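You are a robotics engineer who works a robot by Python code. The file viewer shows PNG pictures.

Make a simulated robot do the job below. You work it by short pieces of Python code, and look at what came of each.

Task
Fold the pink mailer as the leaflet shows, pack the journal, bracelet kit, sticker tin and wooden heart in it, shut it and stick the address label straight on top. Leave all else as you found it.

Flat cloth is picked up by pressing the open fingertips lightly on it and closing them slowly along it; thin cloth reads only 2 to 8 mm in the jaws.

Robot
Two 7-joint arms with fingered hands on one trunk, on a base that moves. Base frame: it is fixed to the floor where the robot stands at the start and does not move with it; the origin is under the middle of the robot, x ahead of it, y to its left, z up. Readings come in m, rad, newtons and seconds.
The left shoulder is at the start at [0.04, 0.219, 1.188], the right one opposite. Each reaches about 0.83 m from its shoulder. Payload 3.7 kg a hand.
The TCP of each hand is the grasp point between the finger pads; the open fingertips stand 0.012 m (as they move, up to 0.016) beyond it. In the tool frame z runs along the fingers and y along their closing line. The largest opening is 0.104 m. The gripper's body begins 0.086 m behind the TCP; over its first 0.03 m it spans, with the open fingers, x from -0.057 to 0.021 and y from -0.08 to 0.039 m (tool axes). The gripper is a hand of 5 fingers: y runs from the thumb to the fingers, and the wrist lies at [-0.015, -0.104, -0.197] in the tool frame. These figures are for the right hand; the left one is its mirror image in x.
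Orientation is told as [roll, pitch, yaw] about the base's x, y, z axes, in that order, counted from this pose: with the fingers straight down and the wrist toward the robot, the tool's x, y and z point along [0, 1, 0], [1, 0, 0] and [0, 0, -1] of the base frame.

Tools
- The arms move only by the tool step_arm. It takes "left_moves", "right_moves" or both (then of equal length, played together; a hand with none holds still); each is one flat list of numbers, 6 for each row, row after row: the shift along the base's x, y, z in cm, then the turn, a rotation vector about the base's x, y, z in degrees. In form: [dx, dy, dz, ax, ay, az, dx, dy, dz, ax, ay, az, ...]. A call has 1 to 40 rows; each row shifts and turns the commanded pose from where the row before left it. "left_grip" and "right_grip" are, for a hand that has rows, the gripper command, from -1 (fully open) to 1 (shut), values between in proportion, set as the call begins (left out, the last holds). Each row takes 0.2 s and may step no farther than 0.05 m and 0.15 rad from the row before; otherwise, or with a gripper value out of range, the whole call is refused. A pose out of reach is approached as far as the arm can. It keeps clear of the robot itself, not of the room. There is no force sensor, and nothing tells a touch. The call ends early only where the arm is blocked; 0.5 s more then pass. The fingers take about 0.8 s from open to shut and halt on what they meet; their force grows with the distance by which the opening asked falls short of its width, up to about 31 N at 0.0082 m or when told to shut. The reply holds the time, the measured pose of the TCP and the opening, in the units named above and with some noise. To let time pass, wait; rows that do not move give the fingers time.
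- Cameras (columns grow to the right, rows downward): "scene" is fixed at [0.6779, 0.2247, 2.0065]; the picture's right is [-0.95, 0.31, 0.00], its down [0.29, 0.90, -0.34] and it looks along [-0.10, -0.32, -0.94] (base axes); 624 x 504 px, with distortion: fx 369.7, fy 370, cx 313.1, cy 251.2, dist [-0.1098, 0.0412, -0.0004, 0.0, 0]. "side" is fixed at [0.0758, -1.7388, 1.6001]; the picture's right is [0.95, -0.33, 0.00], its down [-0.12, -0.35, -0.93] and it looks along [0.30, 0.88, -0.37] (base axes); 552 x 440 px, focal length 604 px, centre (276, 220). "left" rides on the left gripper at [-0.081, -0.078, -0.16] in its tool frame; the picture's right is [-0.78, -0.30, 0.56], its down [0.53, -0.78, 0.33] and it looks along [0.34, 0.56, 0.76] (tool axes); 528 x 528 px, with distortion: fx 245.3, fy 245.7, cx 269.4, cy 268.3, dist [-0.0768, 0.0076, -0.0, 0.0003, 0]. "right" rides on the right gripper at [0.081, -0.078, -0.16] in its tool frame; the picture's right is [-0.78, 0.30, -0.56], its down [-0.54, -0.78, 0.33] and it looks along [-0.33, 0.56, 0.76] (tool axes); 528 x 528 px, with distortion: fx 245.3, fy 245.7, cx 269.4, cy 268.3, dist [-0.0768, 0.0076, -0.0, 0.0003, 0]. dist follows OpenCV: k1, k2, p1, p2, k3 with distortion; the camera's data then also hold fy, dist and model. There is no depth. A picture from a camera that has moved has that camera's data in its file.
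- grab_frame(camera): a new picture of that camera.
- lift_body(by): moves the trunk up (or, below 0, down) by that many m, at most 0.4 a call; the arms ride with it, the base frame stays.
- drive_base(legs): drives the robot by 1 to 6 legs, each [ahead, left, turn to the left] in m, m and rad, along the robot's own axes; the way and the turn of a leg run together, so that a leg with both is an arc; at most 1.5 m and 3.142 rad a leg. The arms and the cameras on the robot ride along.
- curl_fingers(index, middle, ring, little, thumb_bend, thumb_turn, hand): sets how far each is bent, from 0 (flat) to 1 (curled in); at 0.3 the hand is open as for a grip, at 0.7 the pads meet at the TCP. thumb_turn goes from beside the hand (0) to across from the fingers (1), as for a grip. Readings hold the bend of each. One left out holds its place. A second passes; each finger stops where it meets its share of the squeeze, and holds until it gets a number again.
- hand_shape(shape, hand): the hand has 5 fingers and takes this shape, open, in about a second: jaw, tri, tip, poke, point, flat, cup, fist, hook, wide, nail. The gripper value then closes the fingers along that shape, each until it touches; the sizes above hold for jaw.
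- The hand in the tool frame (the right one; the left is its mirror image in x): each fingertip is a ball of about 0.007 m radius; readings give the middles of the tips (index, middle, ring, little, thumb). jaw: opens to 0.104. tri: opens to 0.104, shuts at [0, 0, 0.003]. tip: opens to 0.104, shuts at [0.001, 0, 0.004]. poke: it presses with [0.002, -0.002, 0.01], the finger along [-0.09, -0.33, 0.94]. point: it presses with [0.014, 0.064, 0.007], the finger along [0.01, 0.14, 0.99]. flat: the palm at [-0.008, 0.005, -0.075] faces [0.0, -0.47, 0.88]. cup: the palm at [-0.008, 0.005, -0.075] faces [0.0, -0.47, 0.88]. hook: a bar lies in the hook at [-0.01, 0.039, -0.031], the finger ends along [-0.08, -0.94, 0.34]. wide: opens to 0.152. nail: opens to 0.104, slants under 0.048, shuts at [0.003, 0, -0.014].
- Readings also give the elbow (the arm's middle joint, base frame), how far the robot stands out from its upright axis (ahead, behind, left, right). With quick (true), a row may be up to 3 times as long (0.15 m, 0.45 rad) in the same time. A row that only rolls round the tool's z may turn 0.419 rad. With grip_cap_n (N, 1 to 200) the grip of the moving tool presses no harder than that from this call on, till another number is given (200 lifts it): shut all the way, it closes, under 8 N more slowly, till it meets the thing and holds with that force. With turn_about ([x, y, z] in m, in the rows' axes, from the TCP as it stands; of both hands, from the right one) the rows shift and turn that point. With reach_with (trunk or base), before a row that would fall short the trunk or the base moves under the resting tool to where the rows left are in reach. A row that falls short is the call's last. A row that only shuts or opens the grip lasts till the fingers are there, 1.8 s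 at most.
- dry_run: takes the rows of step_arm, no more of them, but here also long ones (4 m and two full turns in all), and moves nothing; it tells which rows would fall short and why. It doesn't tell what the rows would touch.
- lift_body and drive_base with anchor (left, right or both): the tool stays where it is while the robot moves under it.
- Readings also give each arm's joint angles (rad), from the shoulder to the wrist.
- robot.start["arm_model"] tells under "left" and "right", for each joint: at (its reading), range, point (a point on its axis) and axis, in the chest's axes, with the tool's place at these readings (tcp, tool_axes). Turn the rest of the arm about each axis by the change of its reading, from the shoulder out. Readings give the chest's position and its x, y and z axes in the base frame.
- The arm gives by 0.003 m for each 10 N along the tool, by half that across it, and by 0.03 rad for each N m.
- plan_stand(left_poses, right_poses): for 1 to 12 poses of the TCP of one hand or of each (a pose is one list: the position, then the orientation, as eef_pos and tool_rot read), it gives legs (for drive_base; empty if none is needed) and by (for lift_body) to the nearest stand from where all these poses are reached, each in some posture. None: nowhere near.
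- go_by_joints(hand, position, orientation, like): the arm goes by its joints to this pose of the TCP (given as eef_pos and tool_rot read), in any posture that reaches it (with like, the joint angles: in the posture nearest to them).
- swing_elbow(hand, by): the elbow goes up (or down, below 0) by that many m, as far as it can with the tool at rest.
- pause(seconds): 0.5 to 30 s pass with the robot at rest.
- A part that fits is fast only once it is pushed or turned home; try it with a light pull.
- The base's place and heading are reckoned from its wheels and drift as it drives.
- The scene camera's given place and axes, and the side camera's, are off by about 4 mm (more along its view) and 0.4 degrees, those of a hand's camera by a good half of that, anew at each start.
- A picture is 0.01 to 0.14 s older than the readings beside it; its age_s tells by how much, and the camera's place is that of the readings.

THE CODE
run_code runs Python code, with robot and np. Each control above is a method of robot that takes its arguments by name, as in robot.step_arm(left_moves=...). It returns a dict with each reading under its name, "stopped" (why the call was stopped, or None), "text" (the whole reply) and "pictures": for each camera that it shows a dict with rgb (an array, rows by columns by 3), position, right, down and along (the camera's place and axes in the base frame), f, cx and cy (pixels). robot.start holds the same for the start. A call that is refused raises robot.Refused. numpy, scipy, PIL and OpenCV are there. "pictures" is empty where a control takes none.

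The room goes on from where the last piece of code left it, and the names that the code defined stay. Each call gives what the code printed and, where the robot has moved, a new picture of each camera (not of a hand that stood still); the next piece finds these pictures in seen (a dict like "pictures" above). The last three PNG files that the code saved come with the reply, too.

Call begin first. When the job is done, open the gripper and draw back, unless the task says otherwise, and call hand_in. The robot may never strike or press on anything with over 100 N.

Request:
begin()

```text
The code runs in /workdir/runs/start0.
t: 0.0
left_eef_pos: [0.4892, -0.002, 1.162]
left_tool_rot: [-0.001, 0.002, -0.001]
left_grip_width: 0.1037
left_shape: jaw
left_bend: [0.3, 0.3, 0.3, 0.3, 0.3, 0.97]
left_fingertips: [[-0.0056, 0.0576, 0.0033], [0.011, 0.06, 0.0039], [0.0288, 0.0604, 0.0005], [0.0429, 0.0565, -0.0191], [-0.0002, -0.0589, 0.0017]]
left_joint angles: [1.742, 0.265, -1.206, 1.695, 1.129, -1.833, 1.286]
left_elbow: [0.3426, 0.2839, 1.251]
right_eef_pos: [0.4101, -0.4283, 1.1136]
right_tool_rot: [0.002, 0.001, 0.0]
right_grip_width: 0.1038
right_shape: jaw
right_bend: [0.3, 0.3, 0.3, 0.3, 0.3, 0.97]
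right_fingertips: [[0.0063, 0.0584, 0.003], [-0.0114, 0.0586, 0.0038], [-0.0283, 0.0585, 0.0001], [-0.043, 0.0574, -0.0192], [0.0003, -0.0584, 0.0025]]
right_joint angles: [0.543, 1.185, 0.195, 1.988, 1.246, -1.796, 0.321]
right_elbow: [0.1147, -0.5138, 1.0979]
trunk travel left (down, up): [-0.425, 0.046]
robot x, y, heading: [0.0026, 0.0004, -0.003]
stands out: [0.565, 0.326, 0.347, 0.588]
chest position: [0.0026, -0.0012, 1.1871]
chest axes: [[1.0, 0.0, -0.002], [0.0, 1.0, 0.0019], [0.002, -0.0019, 1.0]]
at 0 s; pictures: scene, right, left, side
```

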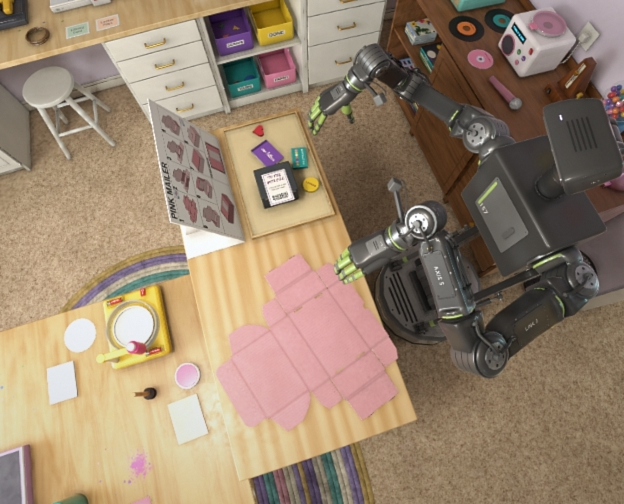

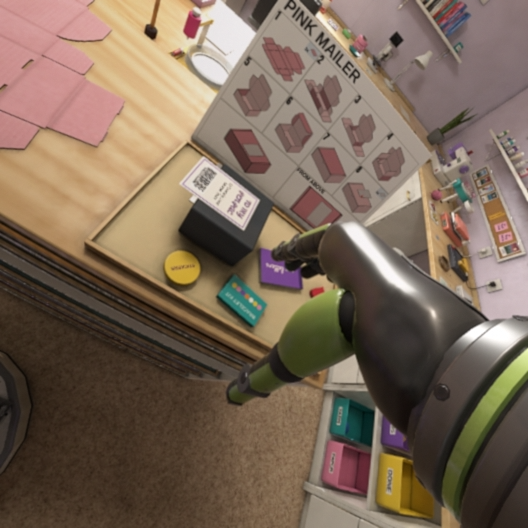

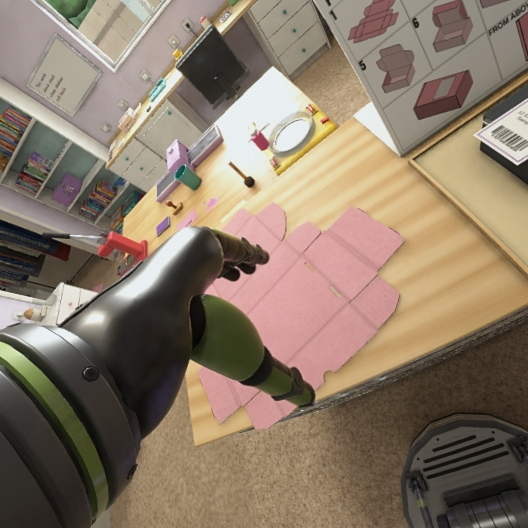

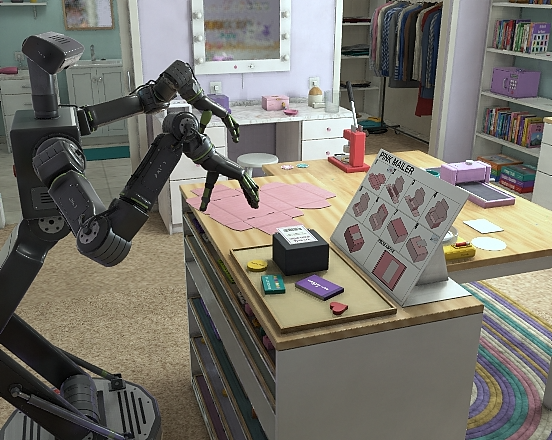

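```python
import numpy as np, cv2, os
from PIL import Image
print(robot.start.keys())
print(robot.start['text'])
for k,v in robot.start['pictures'].items():
    print(k,{a:(b if a!='rgb' else b.shape) for a,b in v.items()})
print(robot.start['arm_model'])
def crop(im,x0,y0,x1,y1,s,name):
    c=Image.fromarray(np.asarray(im)[y0:y1,x0:x1]).resize((int((x1-x0)*s),int((y1-y0)*s)),Image.LANCZOS)
    c.save(name)
P=robot.start['pictures']
crop(P['right']['rgb'],180,0,440,240,4,'a.png')
crop(P['side']['rgb'],320,140,480,320,5,'b.png')
crop(P['scene']['rgb'],130,80,430,450,3,'c.png')
```

```text
dict_keys(['stopped', 'text', 't', 'left_eef_pos', 'left_tool_rot', 'left_grip_width', 'left_shape', 'left_bend', 'left_fingertips', 'left_joint angles', 'left_elbow', 'right_eef_pos', 'right_tool_rot', 'right_grip_width', 'right_shape', 'right_bend', 'right_fingertips', 'right_joint angles', 'right_elbow', 'trunk travel left (down, up)', 'robot x, y, heading', 'stands out', 'chest position', 'chest axes', 'pictures', 'arm_model'])
t: 0.0
left_eef_pos: [0.4892, -0.002, 1.162]
left_tool_rot: [-0.001, 0.002, -0.001]
left_grip_width: 0.1037
left_shape: jaw
left_bend: [0.3, 0.3, 0.3, 0.3, 0.3, 0.97]
left_fingertips: [[-0.0056, 0.0576, 0.0033], [0.011, 0.06, 0.0039], [0.0288, 0.0604, 0.0005], [0.0429, 0.0565, -0.0191], [-0.0002, -0.0589, 0.0017]]
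left_joint angles: [1.742, 0.265, -1.206, 1.695, 1.129, -1.833, 1.286]
left_elbow: [0.3426, 0.2839, 1.251]
right_eef_pos: [0.4101, -0.4283, 1.1136]
right_tool_rot: [0.002, 0.001, 0.0]
right_grip_width: 0.1038
right_shape: jaw
right_bend: [0.3, 0.3, 0.3, 0.3, 0.3, 0.97]
right_fingertips: [[0.0063, 0.0584, 0.003], [-0.0114, 0.0586, 0.0038], [-0.0283, 0.0585, 0.0001], [-0.043, 0.0574, -0.0192], [0.0003, -0.0584, 0.0025]]
right_joint angles: [0.543, 1.185, 0.195, 1.988, 1.246, -1.796, 0.321]
right_elbow: [0.1147, -0.5138, 1.0979]
trunk travel left (down, up): [-0.425, 0.046]
robot x, y, heading: [0.0026, 0.0004, -0.003]
stands out: [0.565, 0.326, 0.347, 0.588]
chest position: [0.0026, -0.0012, 1.1871]
chest axes: [[1.0, 0.0, -0.002], [0.0, 1.0, 0.0019], [0.002, -0.0019, 1.0]]
scene {'position': array([0.6779, 0.2247, 2.0065]), 'right': array([-0.9514,  0.3079,  0.    ]), 'down': array([ 0.2899,  0.8957, -0.3371]), 'along': array([-0.1038, -0.3208, -0.9415]), 'f': 369.7, 'cx': 313.1, 'cy': 251.2, 'fy': 370.0, 'dist': array([-0.1098,  0.0412, -0.0004,  0.    ,  0.    ]), 'model': 'radial', 'age_s': 0.089, 'rgb': (504, 624, 3)}
right {'position': array([ 0.3329, -0.347 ,  1.2732]), 'right': array([ 0.296 , -0.7759,  0.5571]), 'down': array([-0.7769, -0.5349, -0.3322]), 'along': array([ 0.5558, -0.3345, -0.7611]), 'f': 245.3, 'cx': 269.4, 'cy': 268.3, 'fy': 245.7, 'dist': array([-0.0768,  0.0076, -0.    ,  0.0003,  0.    ]), 'model': 'radial', 'age_s': 0.021, 'rgb': (528, 528, 3)}
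left {'position': array([ 0.4111, -0.0816,  1.3229]), 'right': array([-0.296 , -0.7753, -0.558 ]), 'down': array([-0.7773,  0.5349, -0.331 ]), 'along': array([ 0.5551,  0.3358, -0.761 ]), 'f': 245.3, 'cx': 269.4, 'cy': 268.3, 'fy': 245.7, 'dist': array([-0.0768,  0.0076, -0.    ,  0.0003,  0.    ]), 'model': 'radial', 'age_s': 0.034, 'rgb': (528, 528, 3)}
side {'position': array([ 0.0758, -1.7388,  1.6001]), 'right': array([ 0.9455, -0.3257,  0.    ]), 'down': array([-0.1189, -0.3452, -0.931 ]), 'along': array([ 0.3032,  0.8802, -0.3651]), 'f': 604.4, 'cx': 276.0, 'cy': 220.0, 'age_s': 0.089, 'rgb': (440, 552, 3)}
{'left': {'at': [1.74149, 0.26477, -1.20515, 1.69524, 1.12905, -1.83242, 1.28701], 'range': [[-1.15192, 2.96706], [-0.40143, 2.56563], [-2.56563, 2.56563], [0.03491, 2.51327], [-2.86234, 2.86234], [-2.00713, 2.00713], [-3.00197, 3.00197]], 'point': [[0.0376, 0.1529, 0.0004], [0.0376, 0.2214, 0.0002], [0.1281, 0.2463, 0.016], [0.3428, 0.2864, 0.0606], [0.3677, 0.2026, 0.0998], [0.3796, 0.0182, 0.1739], [0.4129, 0.0181, 0.1301]], 'axis': [[0.0, -1.0, 0.0019], [-0.1719, 0.0019, 0.9851], [-0.9508, -0.2619, -0.1654], [0.2527, -0.3467, -0.9033], [-0.0598, 0.9262, -0.3723], [-0.765, -0.2821, -0.579], [-0.604, 0.0021, 0.797]], 'slides': [False, False, False, False, False, False, False], 'tcp': [0.4846, 0.0027, -0.023], 'tool_axes': [[-0.0005, 1.0, -0.003], [1.0, 0.0005, 0.0027], [0.0027, -0.003, -1.0]]}, 'right': {'at': [0.5421, 1.1849, 0.196, 1.98845, 1.24564, -1.79525, 0.32132], 'range': [[-1.15192, 2.96706], [-0.40143, 2.56563], [-2.56563, 2.56563], [0.03491, 2.51327], [-2.86234, 2.86234], [-2.00713, 2.00713], [-3.00197, 3.00197]], 'point': [[0.0376, -0.1484, 0.0009], [0.0376, -0.2169, 0.0011], [0.0562, -0.3051, -0.0294], [0.1144, -0.5124, -0.0873], [0.1804, -0.5009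, -0.0189], [0.3004, -0.4391, 0.1275], [0.3337, -0.4392, 0.0837]], 'axis': [[0.0, -1.0, 0.0019], [-0.8556, -0.001, -0.5177], [0.1948, -0.9271, -0.3203], [-0.6371, -0.3679, 0.6773], [0.6026, 0.3102, 0.7353], [0.2519, -0.9482, 0.1935], [0.604, -0.0021, -0.7969]], 'slides': [False, False, False, False, False, False, False], 'tcp': [0.4054, -0.4247, -0.0695], 'tool_axes': [[-0.0002, 1.0, -0.0029], [1.0, 0.0002, 0.0028], [0.0028, -0.0028, -1.0]]}}
at 0 s; pictures: a.png, b.png, c.png
```

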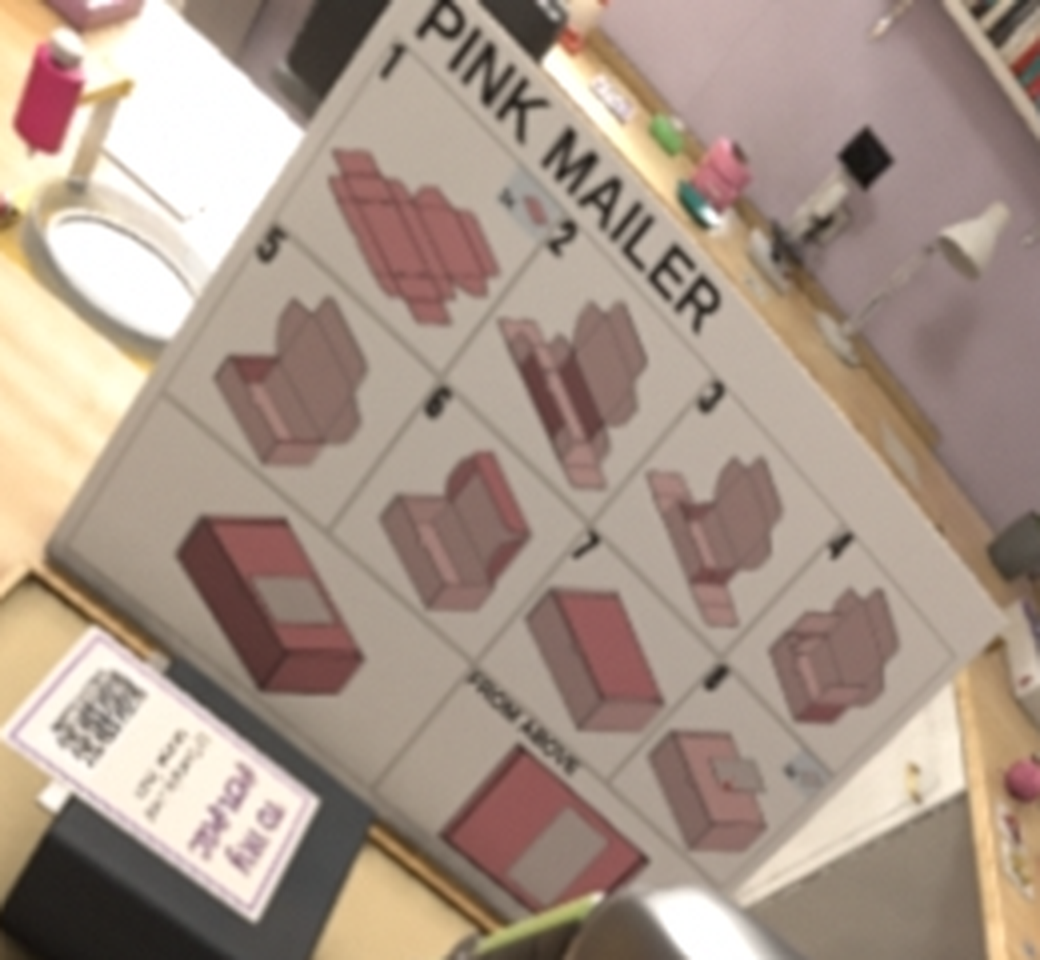

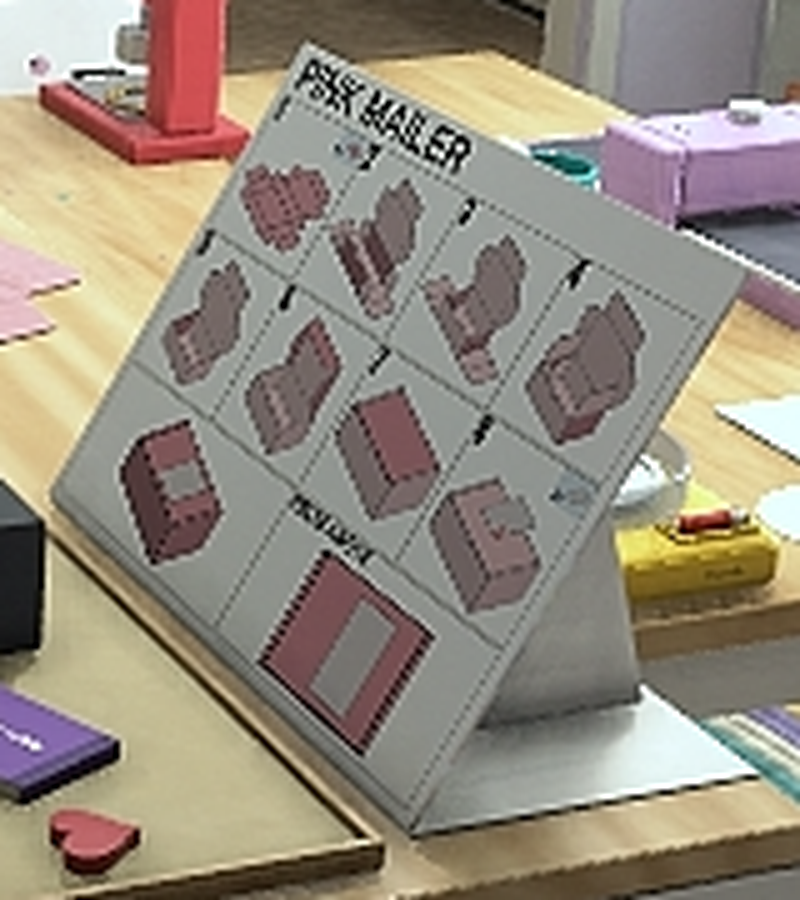

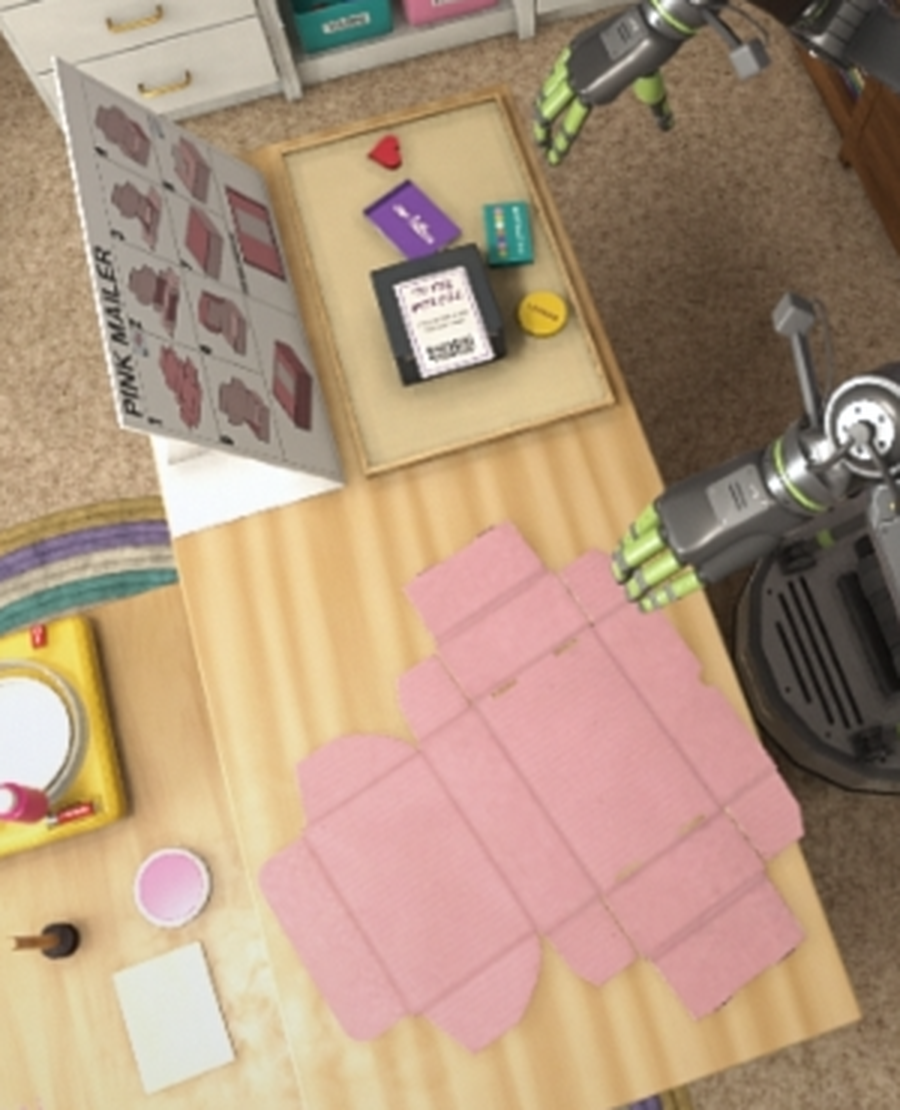

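```python
from scipy.spatial.transform import Rotation as Rot
from PIL import ImageDraw
np.set_printoptions(precision=4,suppress=True,linewidth=200)
def Kd(c):
    K=np.array([[c['f'],0,c['cx']],[0,c.get('fy',c['f']),c['cy']],[0,0,1.]])
    d=np.array(c.get('dist',np.zeros(5)),float)
    return K,d
def Rc(c): 
    M=np.array([c['right'],c['down'],c['along']],float)
    u,s,vt=np.linalg.svd(M); return u@vt
def ray(c,uv):
    K,d=Kd(c)
    p=cv2.undistortPointsIter(np.array([[uv]],float),K,d,None,None,(3,50,1e-9))[0,0]
    v=Rc(c).T@np.array([p[0],p[1],1]); return np.array(c['position'],float),v/np.linalg.norm(v)
def onz(c,uv,z):
    o,v=ray(c,uv); return o+v*(z-o[2])/v[2]
def proj(c,X):
    X=np.atleast_2d(np.array(X,float))
    K,d=Kd(c)
    q=(X-c['position'])@Rc(c).T
    x=q[:,0]/q[:,2];y=q[:,1]/q[:,2];r2=x*x+y*y
    k=1+d[0]*r2+d[1]*r2*r2+d[4]*r2**3
    xd=x*k+2*d[2]*x*y+d[3]*(r2+2*x*x); yd=y*k+d[2]*(r2+2*y*y)+2*d[3]*x*y
    out=np.stack([K[0,0]*xd+K[0,2],K[1,1]*yd+K[1,2]],1)
    out[(q[:,2]<=0.01)|(r2>3.5)]=-1e4
    return out
def tri(obs):
    A=np.zeros((3,3));b=np.zeros(3);rs=[]
    for c,uv in obs:
        o,v=ray(c,uv);M=np.eye(3)-np.outer(v,v);A+=M;b+=M@o;rs.append((o,M))
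    X=np.linalg.solve(A,b)
    return X,[round(float(np.linalg.norm(M@(X-o))),4) for o,M in rs]
def ortho(c,x0,x1,y0,y1,z,res=0.001):
    # picture: up = +x, left = +y
    xs=np.arange(x1,x0,-res);ys=np.arange(y1,y0,-res)
    X,Y=np.meshgrid(xs,ys,indexing='ij')
    uv=proj(c,np.stack([X.ravel(),Y.ravel(),np.full(X.size,z)],1)).astype(np.float32).reshape(X.shape+(2,))
    return cv2.remap(np.asarray(c['rgb']),uv[...,0],uv[...,1],cv2.INTER_CUBIC)
def zoom(c,x0,y0,x1,y1,s,name,step=None,pts=None):
    im=Image.fromarray(np.asarray(c['rgb'])[y0:y1,x0:x1]).resize((int((x1-x0)*s),int((y1-y0)*s)),Image.BICUBIC)
    d=ImageDraw.Draw(im)
    if step:
        for x in range((x0//step+1)*step,x1,step):
            d.line([((x-x0+.5)*s,0),((x-x0+.5)*s,8)],fill=(0,0,255));d.text(((x-x0+.5)*s+2,8),str(x),fill=(0,0,255))
        for y in range((y0//step+1)*step,y1,step):
            d.line([(0,(y-y0+.5)*s),(8,(y-y0+.5)*s)],fill=(0,0,255));d.text((10,(y-y0+.5)*s-5),str(y),fill=(0,0,255))
    if pts is not None:
        for u,v in proj(c,pts):
            a,b=(u-x0+.5)*s,(v-y0+.5)*s
            d.ellipse([a-3,b-3,a+3,b+3],outline=(0,255,0))
    im.save(name); return im
S0=robot.start['pictures']
zoom(S0['left'],180,180,440,450,4,'a.png',20)
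zoom(S0['side'],170,150,400,350,5,'b.png',20)
zoom(S0['right'],0,0,350,350,3,'c.png',20)
# corner of right inner panel
print(tri([(S0['scene'],(130+405/3-.5,80+577/3-.5)),(S0['left'],(357,207))]))
print(tri([(S0['scene'],(130+510/3-.5,80+520/3-.5)),(S0['left'],(405,239))]))
print(tri([(S0['scene'],(416,420)),(S0['left'],(195,445))]))
```

```text
(array([ 0.7192, -0.1254,  0.9071]), [0.0062, 0.0062])
(array([ 0.5993, -0.1499,  0.9213]), [0.003, 0.003])
(array([0.4399, 0.4128, 0.9068]), [0.0024, 0.0024])
at 0 s; pictures: a.png, b.png, c.png
```

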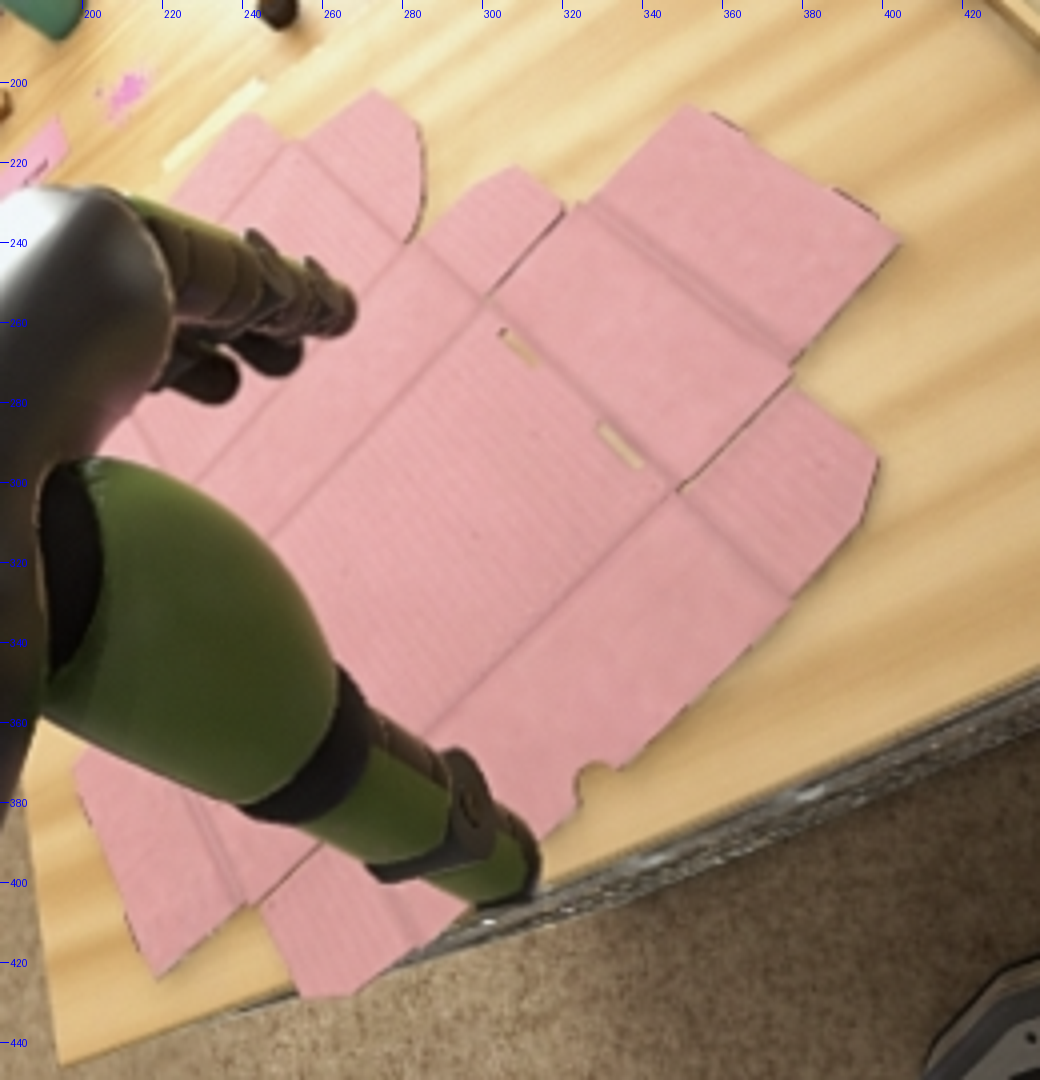

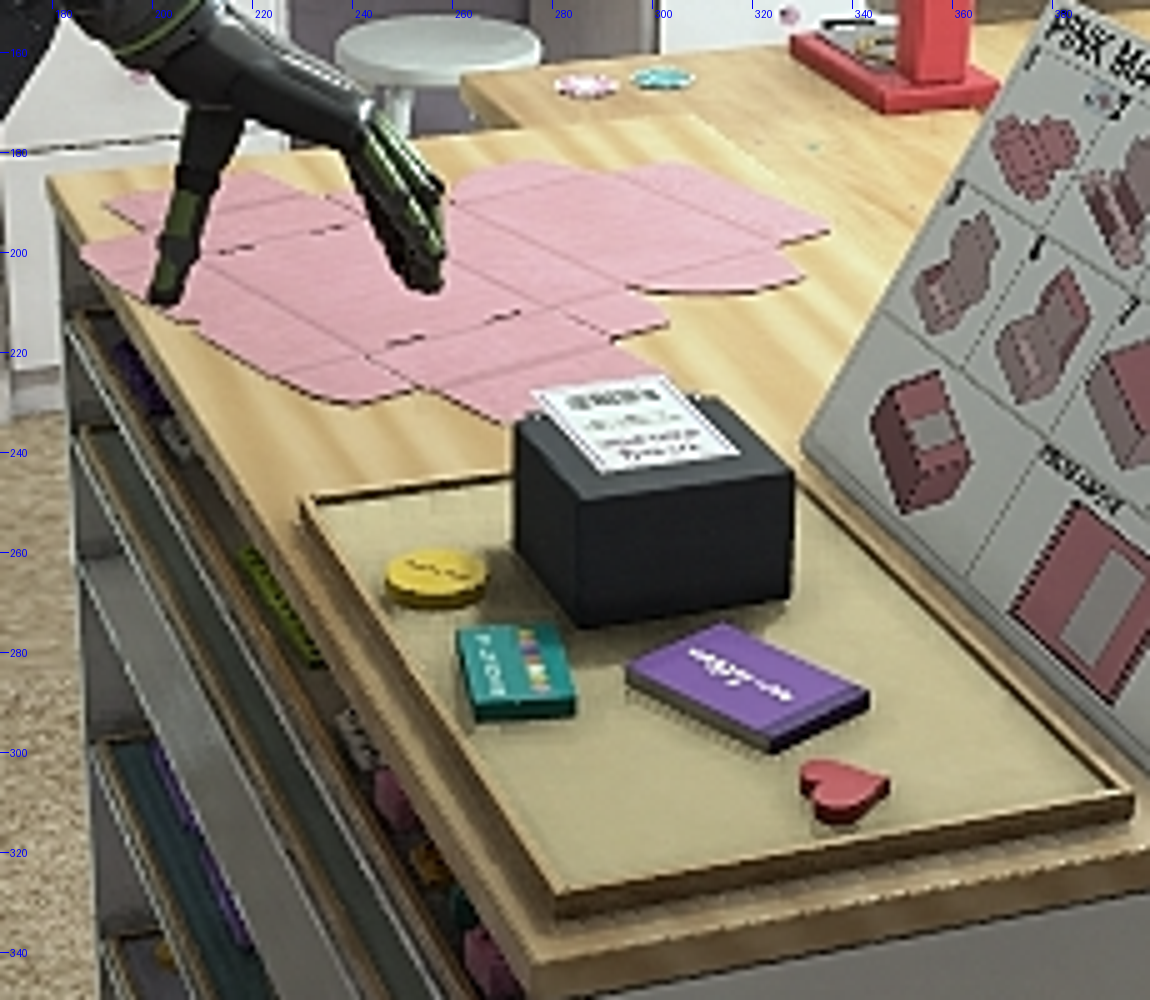

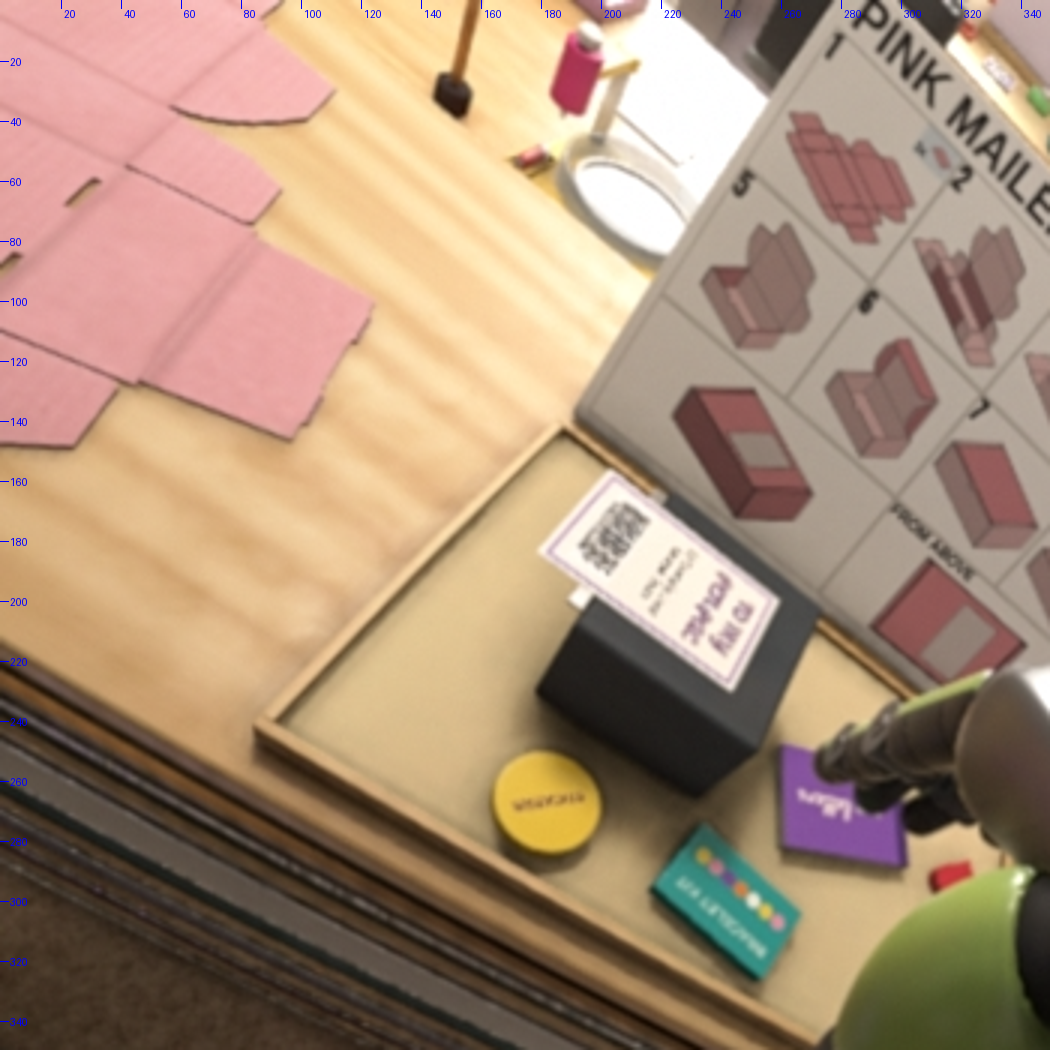

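```python
def zp(x0,y0,s,a,b): return (x0+a/s-.5,y0+b/s-.5)
Lf=lambda a,b:(S0['left'],zp(180,180,4,a,b))
Rt=lambda a,b:(S0['right'],zp(0,0,3,a,b))
Sd=lambda a,b:(S0['side'],zp(170,150,5,a,b))
Sc=lambda a,b:(S0['scene'],zp(130,80,3,a,b))
print(tri([Lf(688,103),Rt(375,302),Sc(405,577)]))
print(tri([Lf(688,103),Rt(375,302)]))
print(tri([Lf(905,240),Rt(293,441),Sc(510,520)]))
print(tri([Lf(905,240),Rt(293,441)]))
print(tri([Lf(566,210),Rt(253,224),Sc(437,655),Sd(612,340)]))
print(tri([Lf(515,165),Rt(283,190),Sc(400,682),Sd(670,324)]))
print(tri([Lf(375,88),Rt(337,92),Sc(296,765),Sd(806,277)]))
print(tri([Lf(880,457),Rt(75,448),Sd(350,405)]))
print(tri([Lf(62,1066),Sc(859,1017),Sd(47,178)]))
print(tri([Lf(158,978),Sc(805,940),Sd(102,205)]))
def grid(im,x0,x1,y0,y1,res,step=0.05):
    im=Image.fromarray(im);d=ImageDraw.Draw(im)
    for x in np.arange(np.ceil(x0/step)*step,x1,step):
        r=(x1-x)/res;d.line([(0,r),(10,r)],fill=(0,0,255));d.text((12,r-5),'%.2f'%x,fill=(0,0,255))
        for y in np.arange(np.ceil(y0/step)*step,y1,step):
            q=(y1-y)/res; d.line([(q-2,r),(q+2,r)],fill=(0,0,255)); d.line([(q,r-2),(q,r+2)],fill=(0,0,255))
    for y in np.arange(np.ceil(y0/step)*step,y1,step):
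        q=(y1-y)/res;d.line([(q,0),(q,10)],fill=(0,0,255));d.text((q-10,12),'%.2f'%y,fill=(0,0,255))
    return im
def top(c,x0,x1,y0,y1,z,res,name,step=0.05):
    im=grid(ortho(c,x0,x1,y0,y1,z,res),x0,x1,y0,y1,res,step);im.save(name);return im
top(S0['scene'],0.35,1.05,-0.8,0.5,0.912,0.001,'a.png')
top(S0['left'],0.35,1.05,-0.8,0.5,0.912,0.001,'b.png')
top(S0['right'],0.35,1.05,-0.8,0.5,0.912,0.001,'c.png')
```

```text
(array([ 0.7197, -0.1207,  0.9171]), [0.0079, 0.0024, 0.0074])
(array([ 0.7307, -0.114 ,  0.9033]), [0.0005, 0.0005])
(array([ 0.6012, -0.1539,  0.9108]), [0.0047, 0.0027, 0.003])
(array([ 0.6074, -0.1513,  0.9013]), [0.0015, 0.0015])
(array([ 0.7157, -0.0402,  0.9035]), [0.0056, 0.0046, 0.0046, 0.0059])
(array([ 0.7596, -0.027 ,  0.9028]), [0.0044, 0.0025, 0.0041, 0.0045])
(array([0.8783, 0.0235, 0.9035]), [0.0046, 0.0014, 0.0033, 0.0041])
(array([ 0.5302, -0.0928,  0.8994]), [0.0013, 0.004, 0.0051])
(array([0.4362, 0.4129, 0.9003]), [0.0061, 0.0024, 0.0046])
(array([0.4601, 0.3311, 0.9018]), [0.0049, 0.0023, 0.0035])
at 0 s; pictures: a.png, b.png, c.png
```

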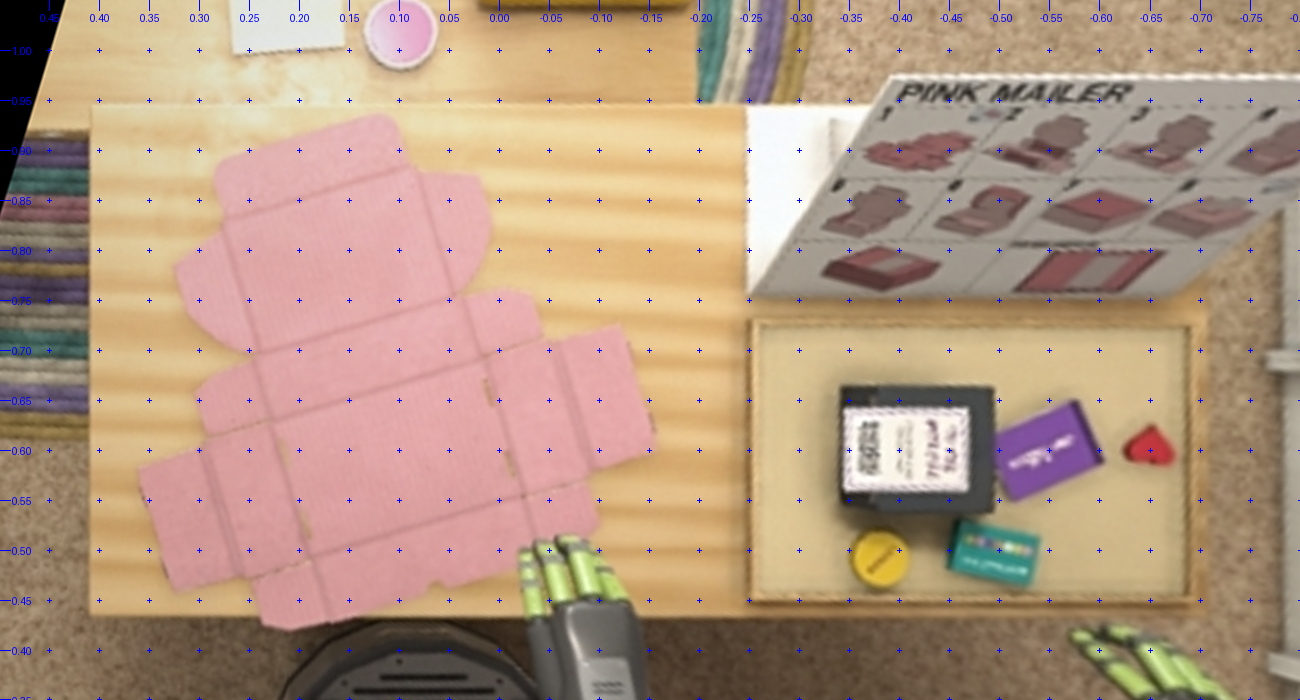

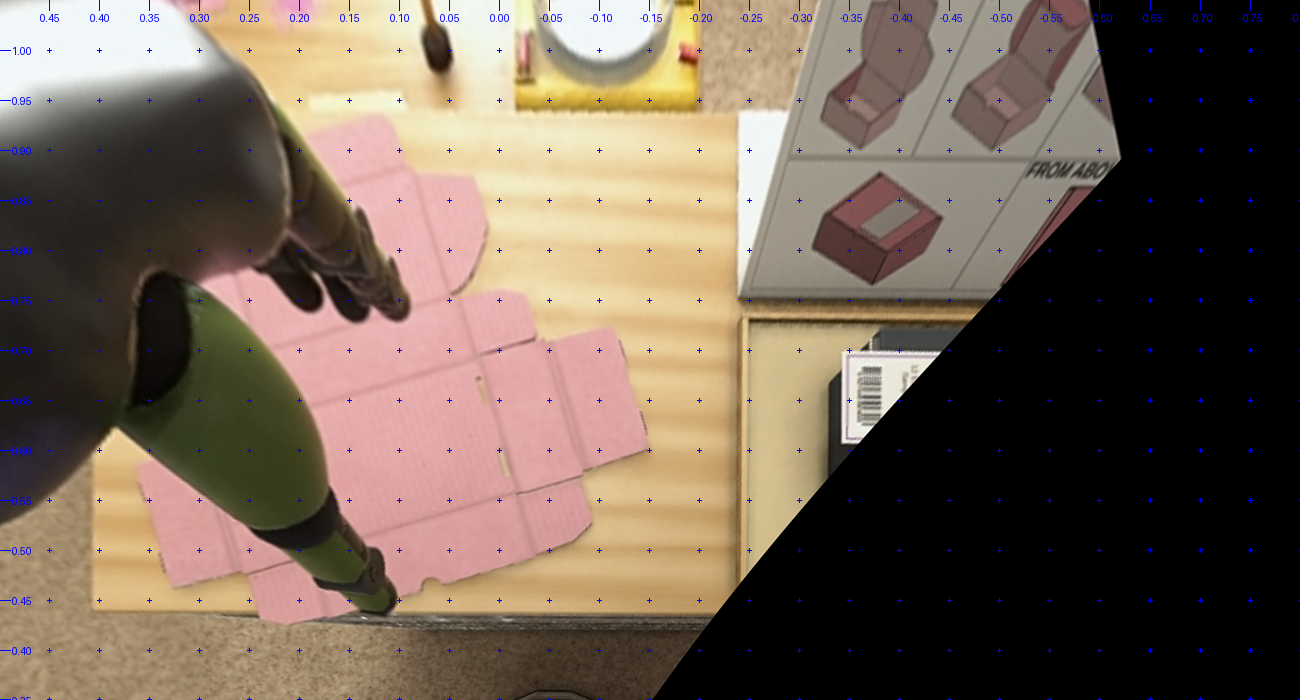

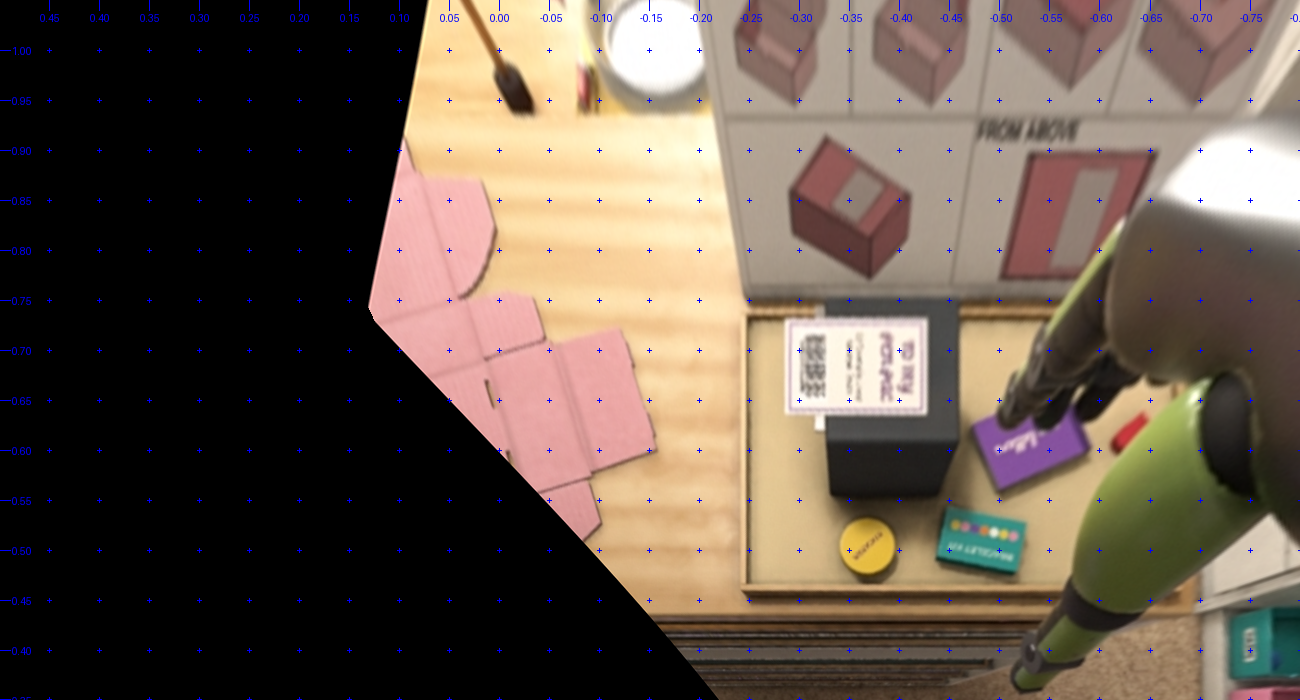

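```python
import time
R0=np.array([[0,1,0],[1,0,0],[0,0,-1.]]).T
def RPY(r,p,y): return Rot.from_euler('xyz',[r,p,y],degrees=True).as_matrix()@R0
def Rread(rot): return Rot.from_euler('xyz',rot).as_matrix()@R0
def toRPY(R,deg=True): return Rot.from_matrix(R@R0.T).as_euler('xyz',degrees=deg)
def RV(*v): return Rot.from_rotvec(np.radians(np.array(v,float).ravel())).as_matrix()
last=dict(robot.start)
CMD={h:[np.array(last[h+'_eef_pos'],float),Rread(last[h+'_tool_rot'])] for h in('left','right')}
def upd(r):
    for k,v in r.items():
        last[k]=v
    return r
def meas(h): return np.array(last[h+'_eef_pos'],float),Rread(last[h+'_tool_rot'])
def sync(h=None):
    for k in ([h] if h else ['left','right']): CMD[k]=list(meas(k))
def stat(h):
    p,R=meas(h);c=CMD[h]
    print(h,'pos',p,'rpy',toRPY(R).round(1),'err mm',((p-c[0])*1000).round(1),'deg',np.degrees(Rot.from_matrix(R@c[1].T).as_rotvec()).round(1),'w',last[h+'_grip_width'],'elb',last[h+'_elbow'])
def plan(L=None,Rr=None,v=0.03,w=7,start=None):
    # L, Rr: lists of (pos,R) waypoints (equal length); None entries hold
    ways={'left':L,'right':Rr};ways={h:(x if isinstance(x,list) else [x]) for h,x in ways.items() if x is not None}
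    cur={h:[CMD[h][0].copy(),CMD[h][1].copy()] for h in ways}
    rows={h:[] for h in ways};n=len(next(iter(ways.values())))
    for i in range(n):
        d={};N=1
        for h in ways:
            wp=ways[h][i] or (None,None)
            p=cur[h][0] if wp[0] is None else np.array(wp[0],float);R=cur[h][1] if wp[1] is None else wp[1]
            dp=p-cur[h][0];rv=np.degrees(Rot.from_matrix(R@cur[h][1].T).as_rotvec());d[h]=(dp,rv,p,R)
            N=max(N,int(np.ceil(np.linalg.norm(dp)/v-1e-6)),int(np.ceil(np.linalg.norm(rv)/w-1e-6)))
        for h in ways:
            dp,rv,p,R=d[h];rows[h]+= [list(dp*100/N)+list(rv/N)]*N;cur[h]=[p,R]
    return rows,cur
def mv(L=None,R=None,v=0.03,w=7,lg=None,rg=None,quiet=False,**kw):
    rows,cur=plan(L,R,v,w);n=len(next(iter(rows.values())))
    for s in range(0,n,40):
        a={h+'_moves':[float(x) for r in rows[h][s:s+40] for x in r] for h in rows}
        if s==0:
            if lg is not None:a['left_grip']=lg
            if rg is not None:a['right_grip']=rg
        r=upd(robot.step_arm(**a,**kw))
        if r['stopped']:
            print('STOPPED',r['stopped']);print(r['text'][:600])
            for h in rows: sync(h);stat(h)
            raise RuntimeError('stopped')
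    for h in rows:
        CMD[h]=cur[h]
        if not quiet: stat(h)
    return r
def dry(L=None,R=None):
    rows,cur=plan(L,R,0.3,40)
    r=robot.dry_run(**{h+'_moves':[float(x) for r in rows[h] for x in r] for h in rows})
    print(r['text']);return r
def grab(cam):
    r=robot.grab_frame(camera=cam);return r['pictures'][cam]
Rv=RV(0,-40,0)@RV(0,0,31)@R0
print(toRPY(Rv))
dry(R=([0.60,-0.50,1.14],Rv))
```

```text
[-23.3725 -33.434   38.1095]
every row is in reach
right fingertips at the last pose, as now bent (base frame): [[0.636, -0.464, 1.17], [0.644, -0.478, 1.175], [0.648, -0.493, 1.184], [0.64, -0.507, 1.202], [0.561, -0.53, 1.108]]
at 0 s; pictures: scene, side
```

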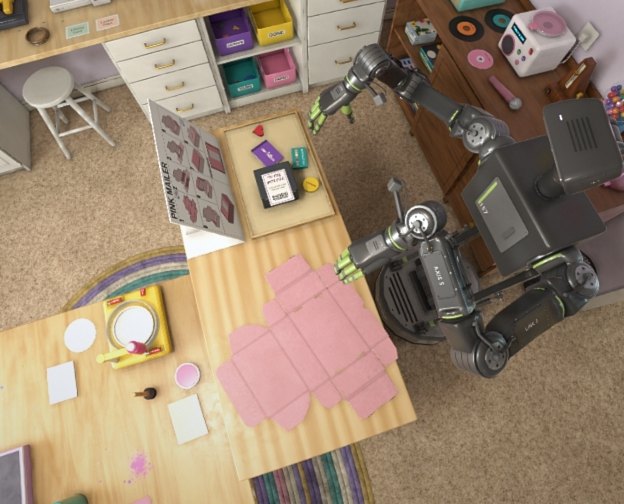

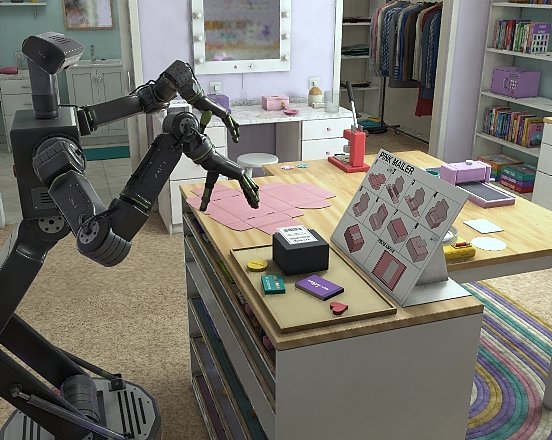

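```python
def camT(h):
    c=S0[h];p=np.array(robot.start[h+'_eef_pos']);R=Rread(robot.start[h+'_tool_rot'])
    return R.T@(c['position']-p),Rc(c)@R
CT={h:camT(h) for h in('left','right')}
print(CT)
def vcam(h,p,R):
    c=dict(S0[h]);c['position']=np.array(p)+R@CT[h][0];M=CT[h][1]@R.T
    c['right'],c['down'],c['along']=M;return c
Rv=RPY(0,-22,10)
pv=np.array([0.66,-0.56,1.12])
c=vcam('right',pv,Rv);print(c['position'],c['along'])
a,_=tri([Sd(1050,2),Sc(122,428)]);b,_=tri([(S0['side'],zp(320,140,5,748,265)),Sc(55,58)]);c1,_=tri([(S0['side'],zp(320,140,5,412,832)),Sc(290,175)]);d1,_=tri([Sd(802,440),Sc(343,485),Rt(572,415)])
print(a,b,c1,d1)
print(proj(c,[a,b,c1,d1]))
dry(R=(pv,Rv))
r=mv(R=[([0.45,-0.5,1.16],Rv),(pv,Rv)])
cl=grab('right');zoom(cl,0,0,528,528,2.5,'a.png')
```

```text
{'left': (array([-0.0798, -0.0783, -0.1607]), array([[-0.775 , -0.2941,  0.5593],
       [ 0.5345, -0.7772,  0.332 ],
       [ 0.3371,  0.5563,  0.7595]])), 'right': (array([ 0.0816, -0.0774, -0.1594]), array([[-0.7748,  0.2954, -0.559 ],
       [-0.5356, -0.7765,  0.3319],
       [-0.336 ,  0.5565,  0.7599]]))}
[ 0.5164 -0.5024  1.2388] [ 0.8468 -0.1919 -0.4961]
[ 0.9041 -0.2495  1.1581] [ 0.9027 -0.6682  1.1643] [ 0.735  -0.6718  0.9035] [ 0.7565 -0.247   0.9067]
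[[153.5952  54.1517]
 [363.8666 242.8466]
 [244.2274 393.3752]
 [ 21.4633 211.4327]]
every row is in reach
right fingertips at the last pose, as now bent (base frame): [[0.712, -0.544, 1.141], [0.716, -0.56, 1.141], [0.717, -0.577, 1.144], [0.711, -0.594, 1.161], [0.605, -0.569, 1.098]]
right pos [ 0.6607 -0.5606  1.1212] rpy [ -0.2 -21.9  10.1] err mm [ 0.7 -0.6  1.2] deg [-0.2  0.   0.1] w 0.1038 elb [0.2687, -0.4388, 1.1696]
at 3 s; pictures: scene, right, side, a.png
```

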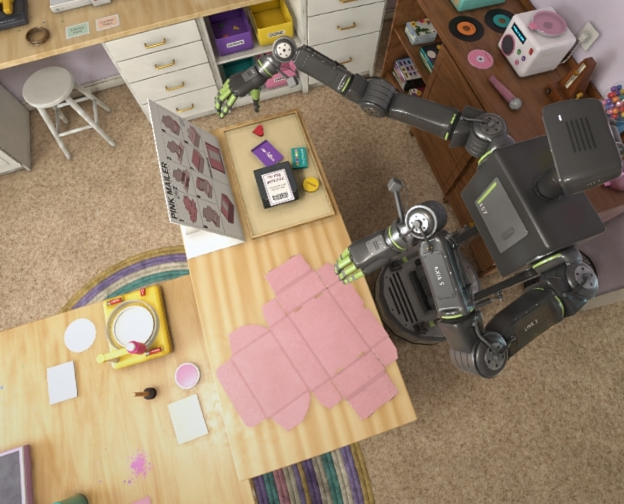

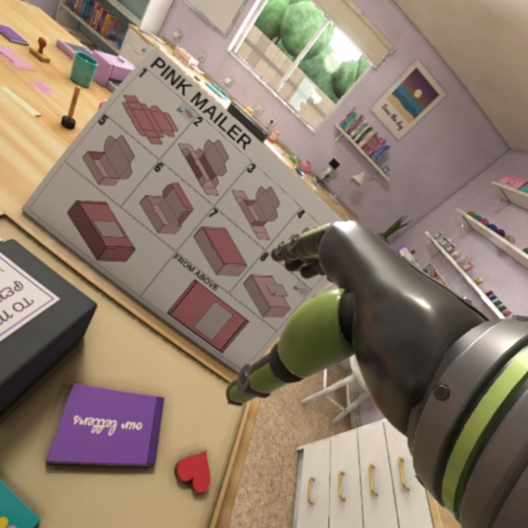

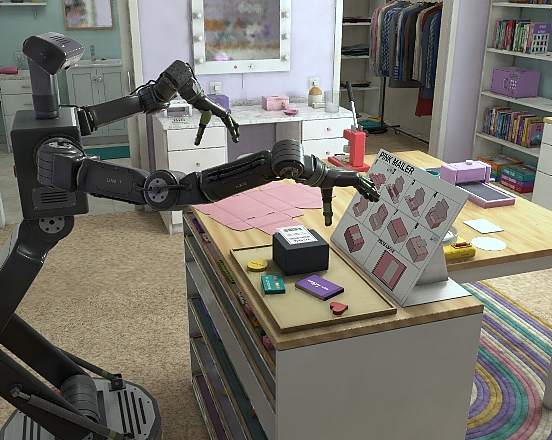

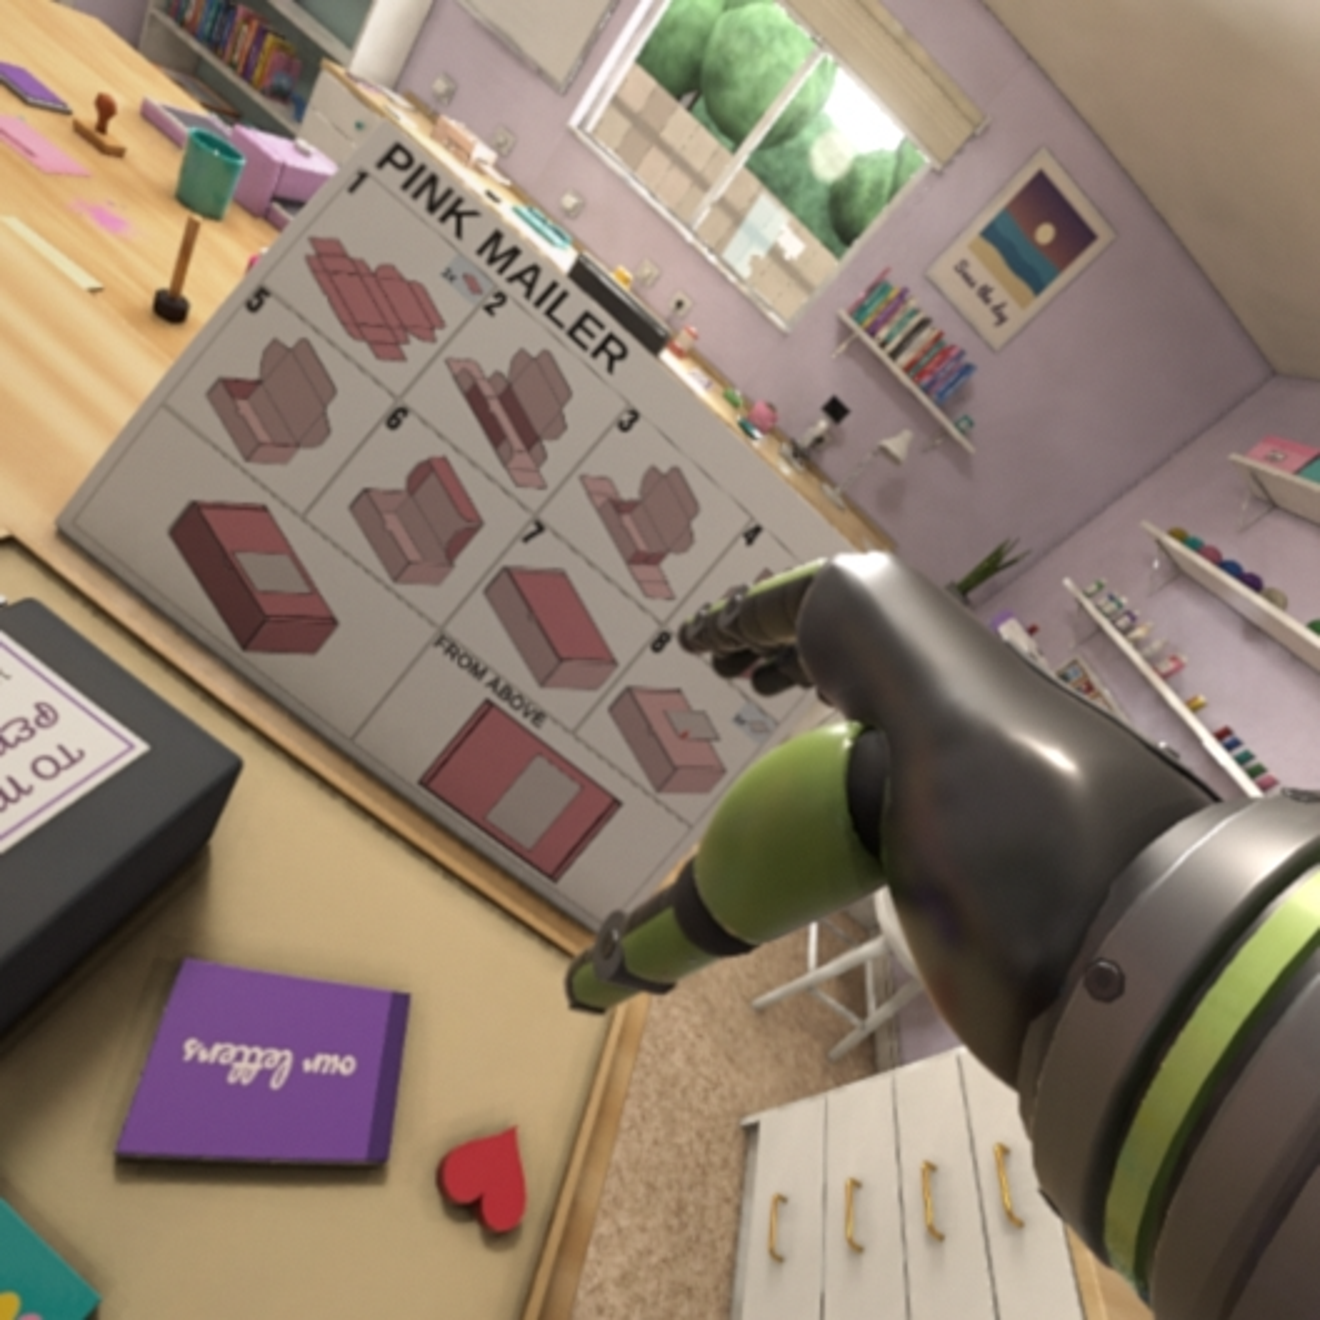

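```python
def plane_view(c,o,ex,ey,W,H,res):
    a=np.arange(0,W,res);b=np.arange(0,H,res);A,B=np.meshgrid(a,b)
    X=np.array(o)+A[...,None]*np.array(ex)+B[...,None]*np.array(ey)
    uv=proj(c,X.reshape(-1,3)).astype(np.float32).reshape(A.shape+(2,))
    return cv2.remap(np.asarray(c['rgb']),uv[...,0],uv[...,1],cv2.INTER_CUBIC)
a,e=tri([(cl,zp(0,0,2.5,385,115)),Sd(1050,2),Sc(122,428)]);print(a,e)
d1,e=tri([(cl,zp(0,0,2.5,58,522)),Sd(802,440),Sc(343,485),Rt(572,415)]);print(d1,e)
ey=(d1-a);ey[1]=0;H=np.linalg.norm(ey);ey/=H
LF=(a+np.array([0,0.01,0]),np.array([0,-1,0.]),ey,0.44,H)
ims=[plane_view(cl,*LF,0.0004)]
Image.fromarray(ims[0]).save('a.png')
Rv2=RPY(0,-10,10)
mv(R=([0.72,-0.47,1.10],Rv2))
c2=grab('right');Image.fromarray(plane_view(c2,*LF,0.0004)).save('b.png')
mv(R=([0.70,-0.64,1.10],RPY(0,-15,15)))
c3=grab('right');Image.fromarray(plane_view(c3,*LF,0.0004)).save('c.png')
```

```text
[ 0.9036 -0.2476  1.162 ] [0.0044, 0.0056, 0.0026]
[ 0.7573 -0.2468  0.9075] [0.003, 0.0026, 0.0033, 0.0042]
right pos [ 0.7015 -0.5004  1.1068] rpy [ -0.  -13.8  10.1] err mm [-18.5 -30.4   6.8] deg [ 0.7 -3.7  0.1] w 0.1038 elb [0.3052, -0.3837, 1.231]
right pos [ 0.7017 -0.5013  1.1072] rpy [ -0.  -13.8  10.1] err mm [  1.7 138.7   7.2] deg [-0.3  1.2 -4.9] w 0.1038 elb [0.3063, -0.3855, 1.2367]
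at 5 s; pictures: scene, right, side, a.png, b.png, c.png
```

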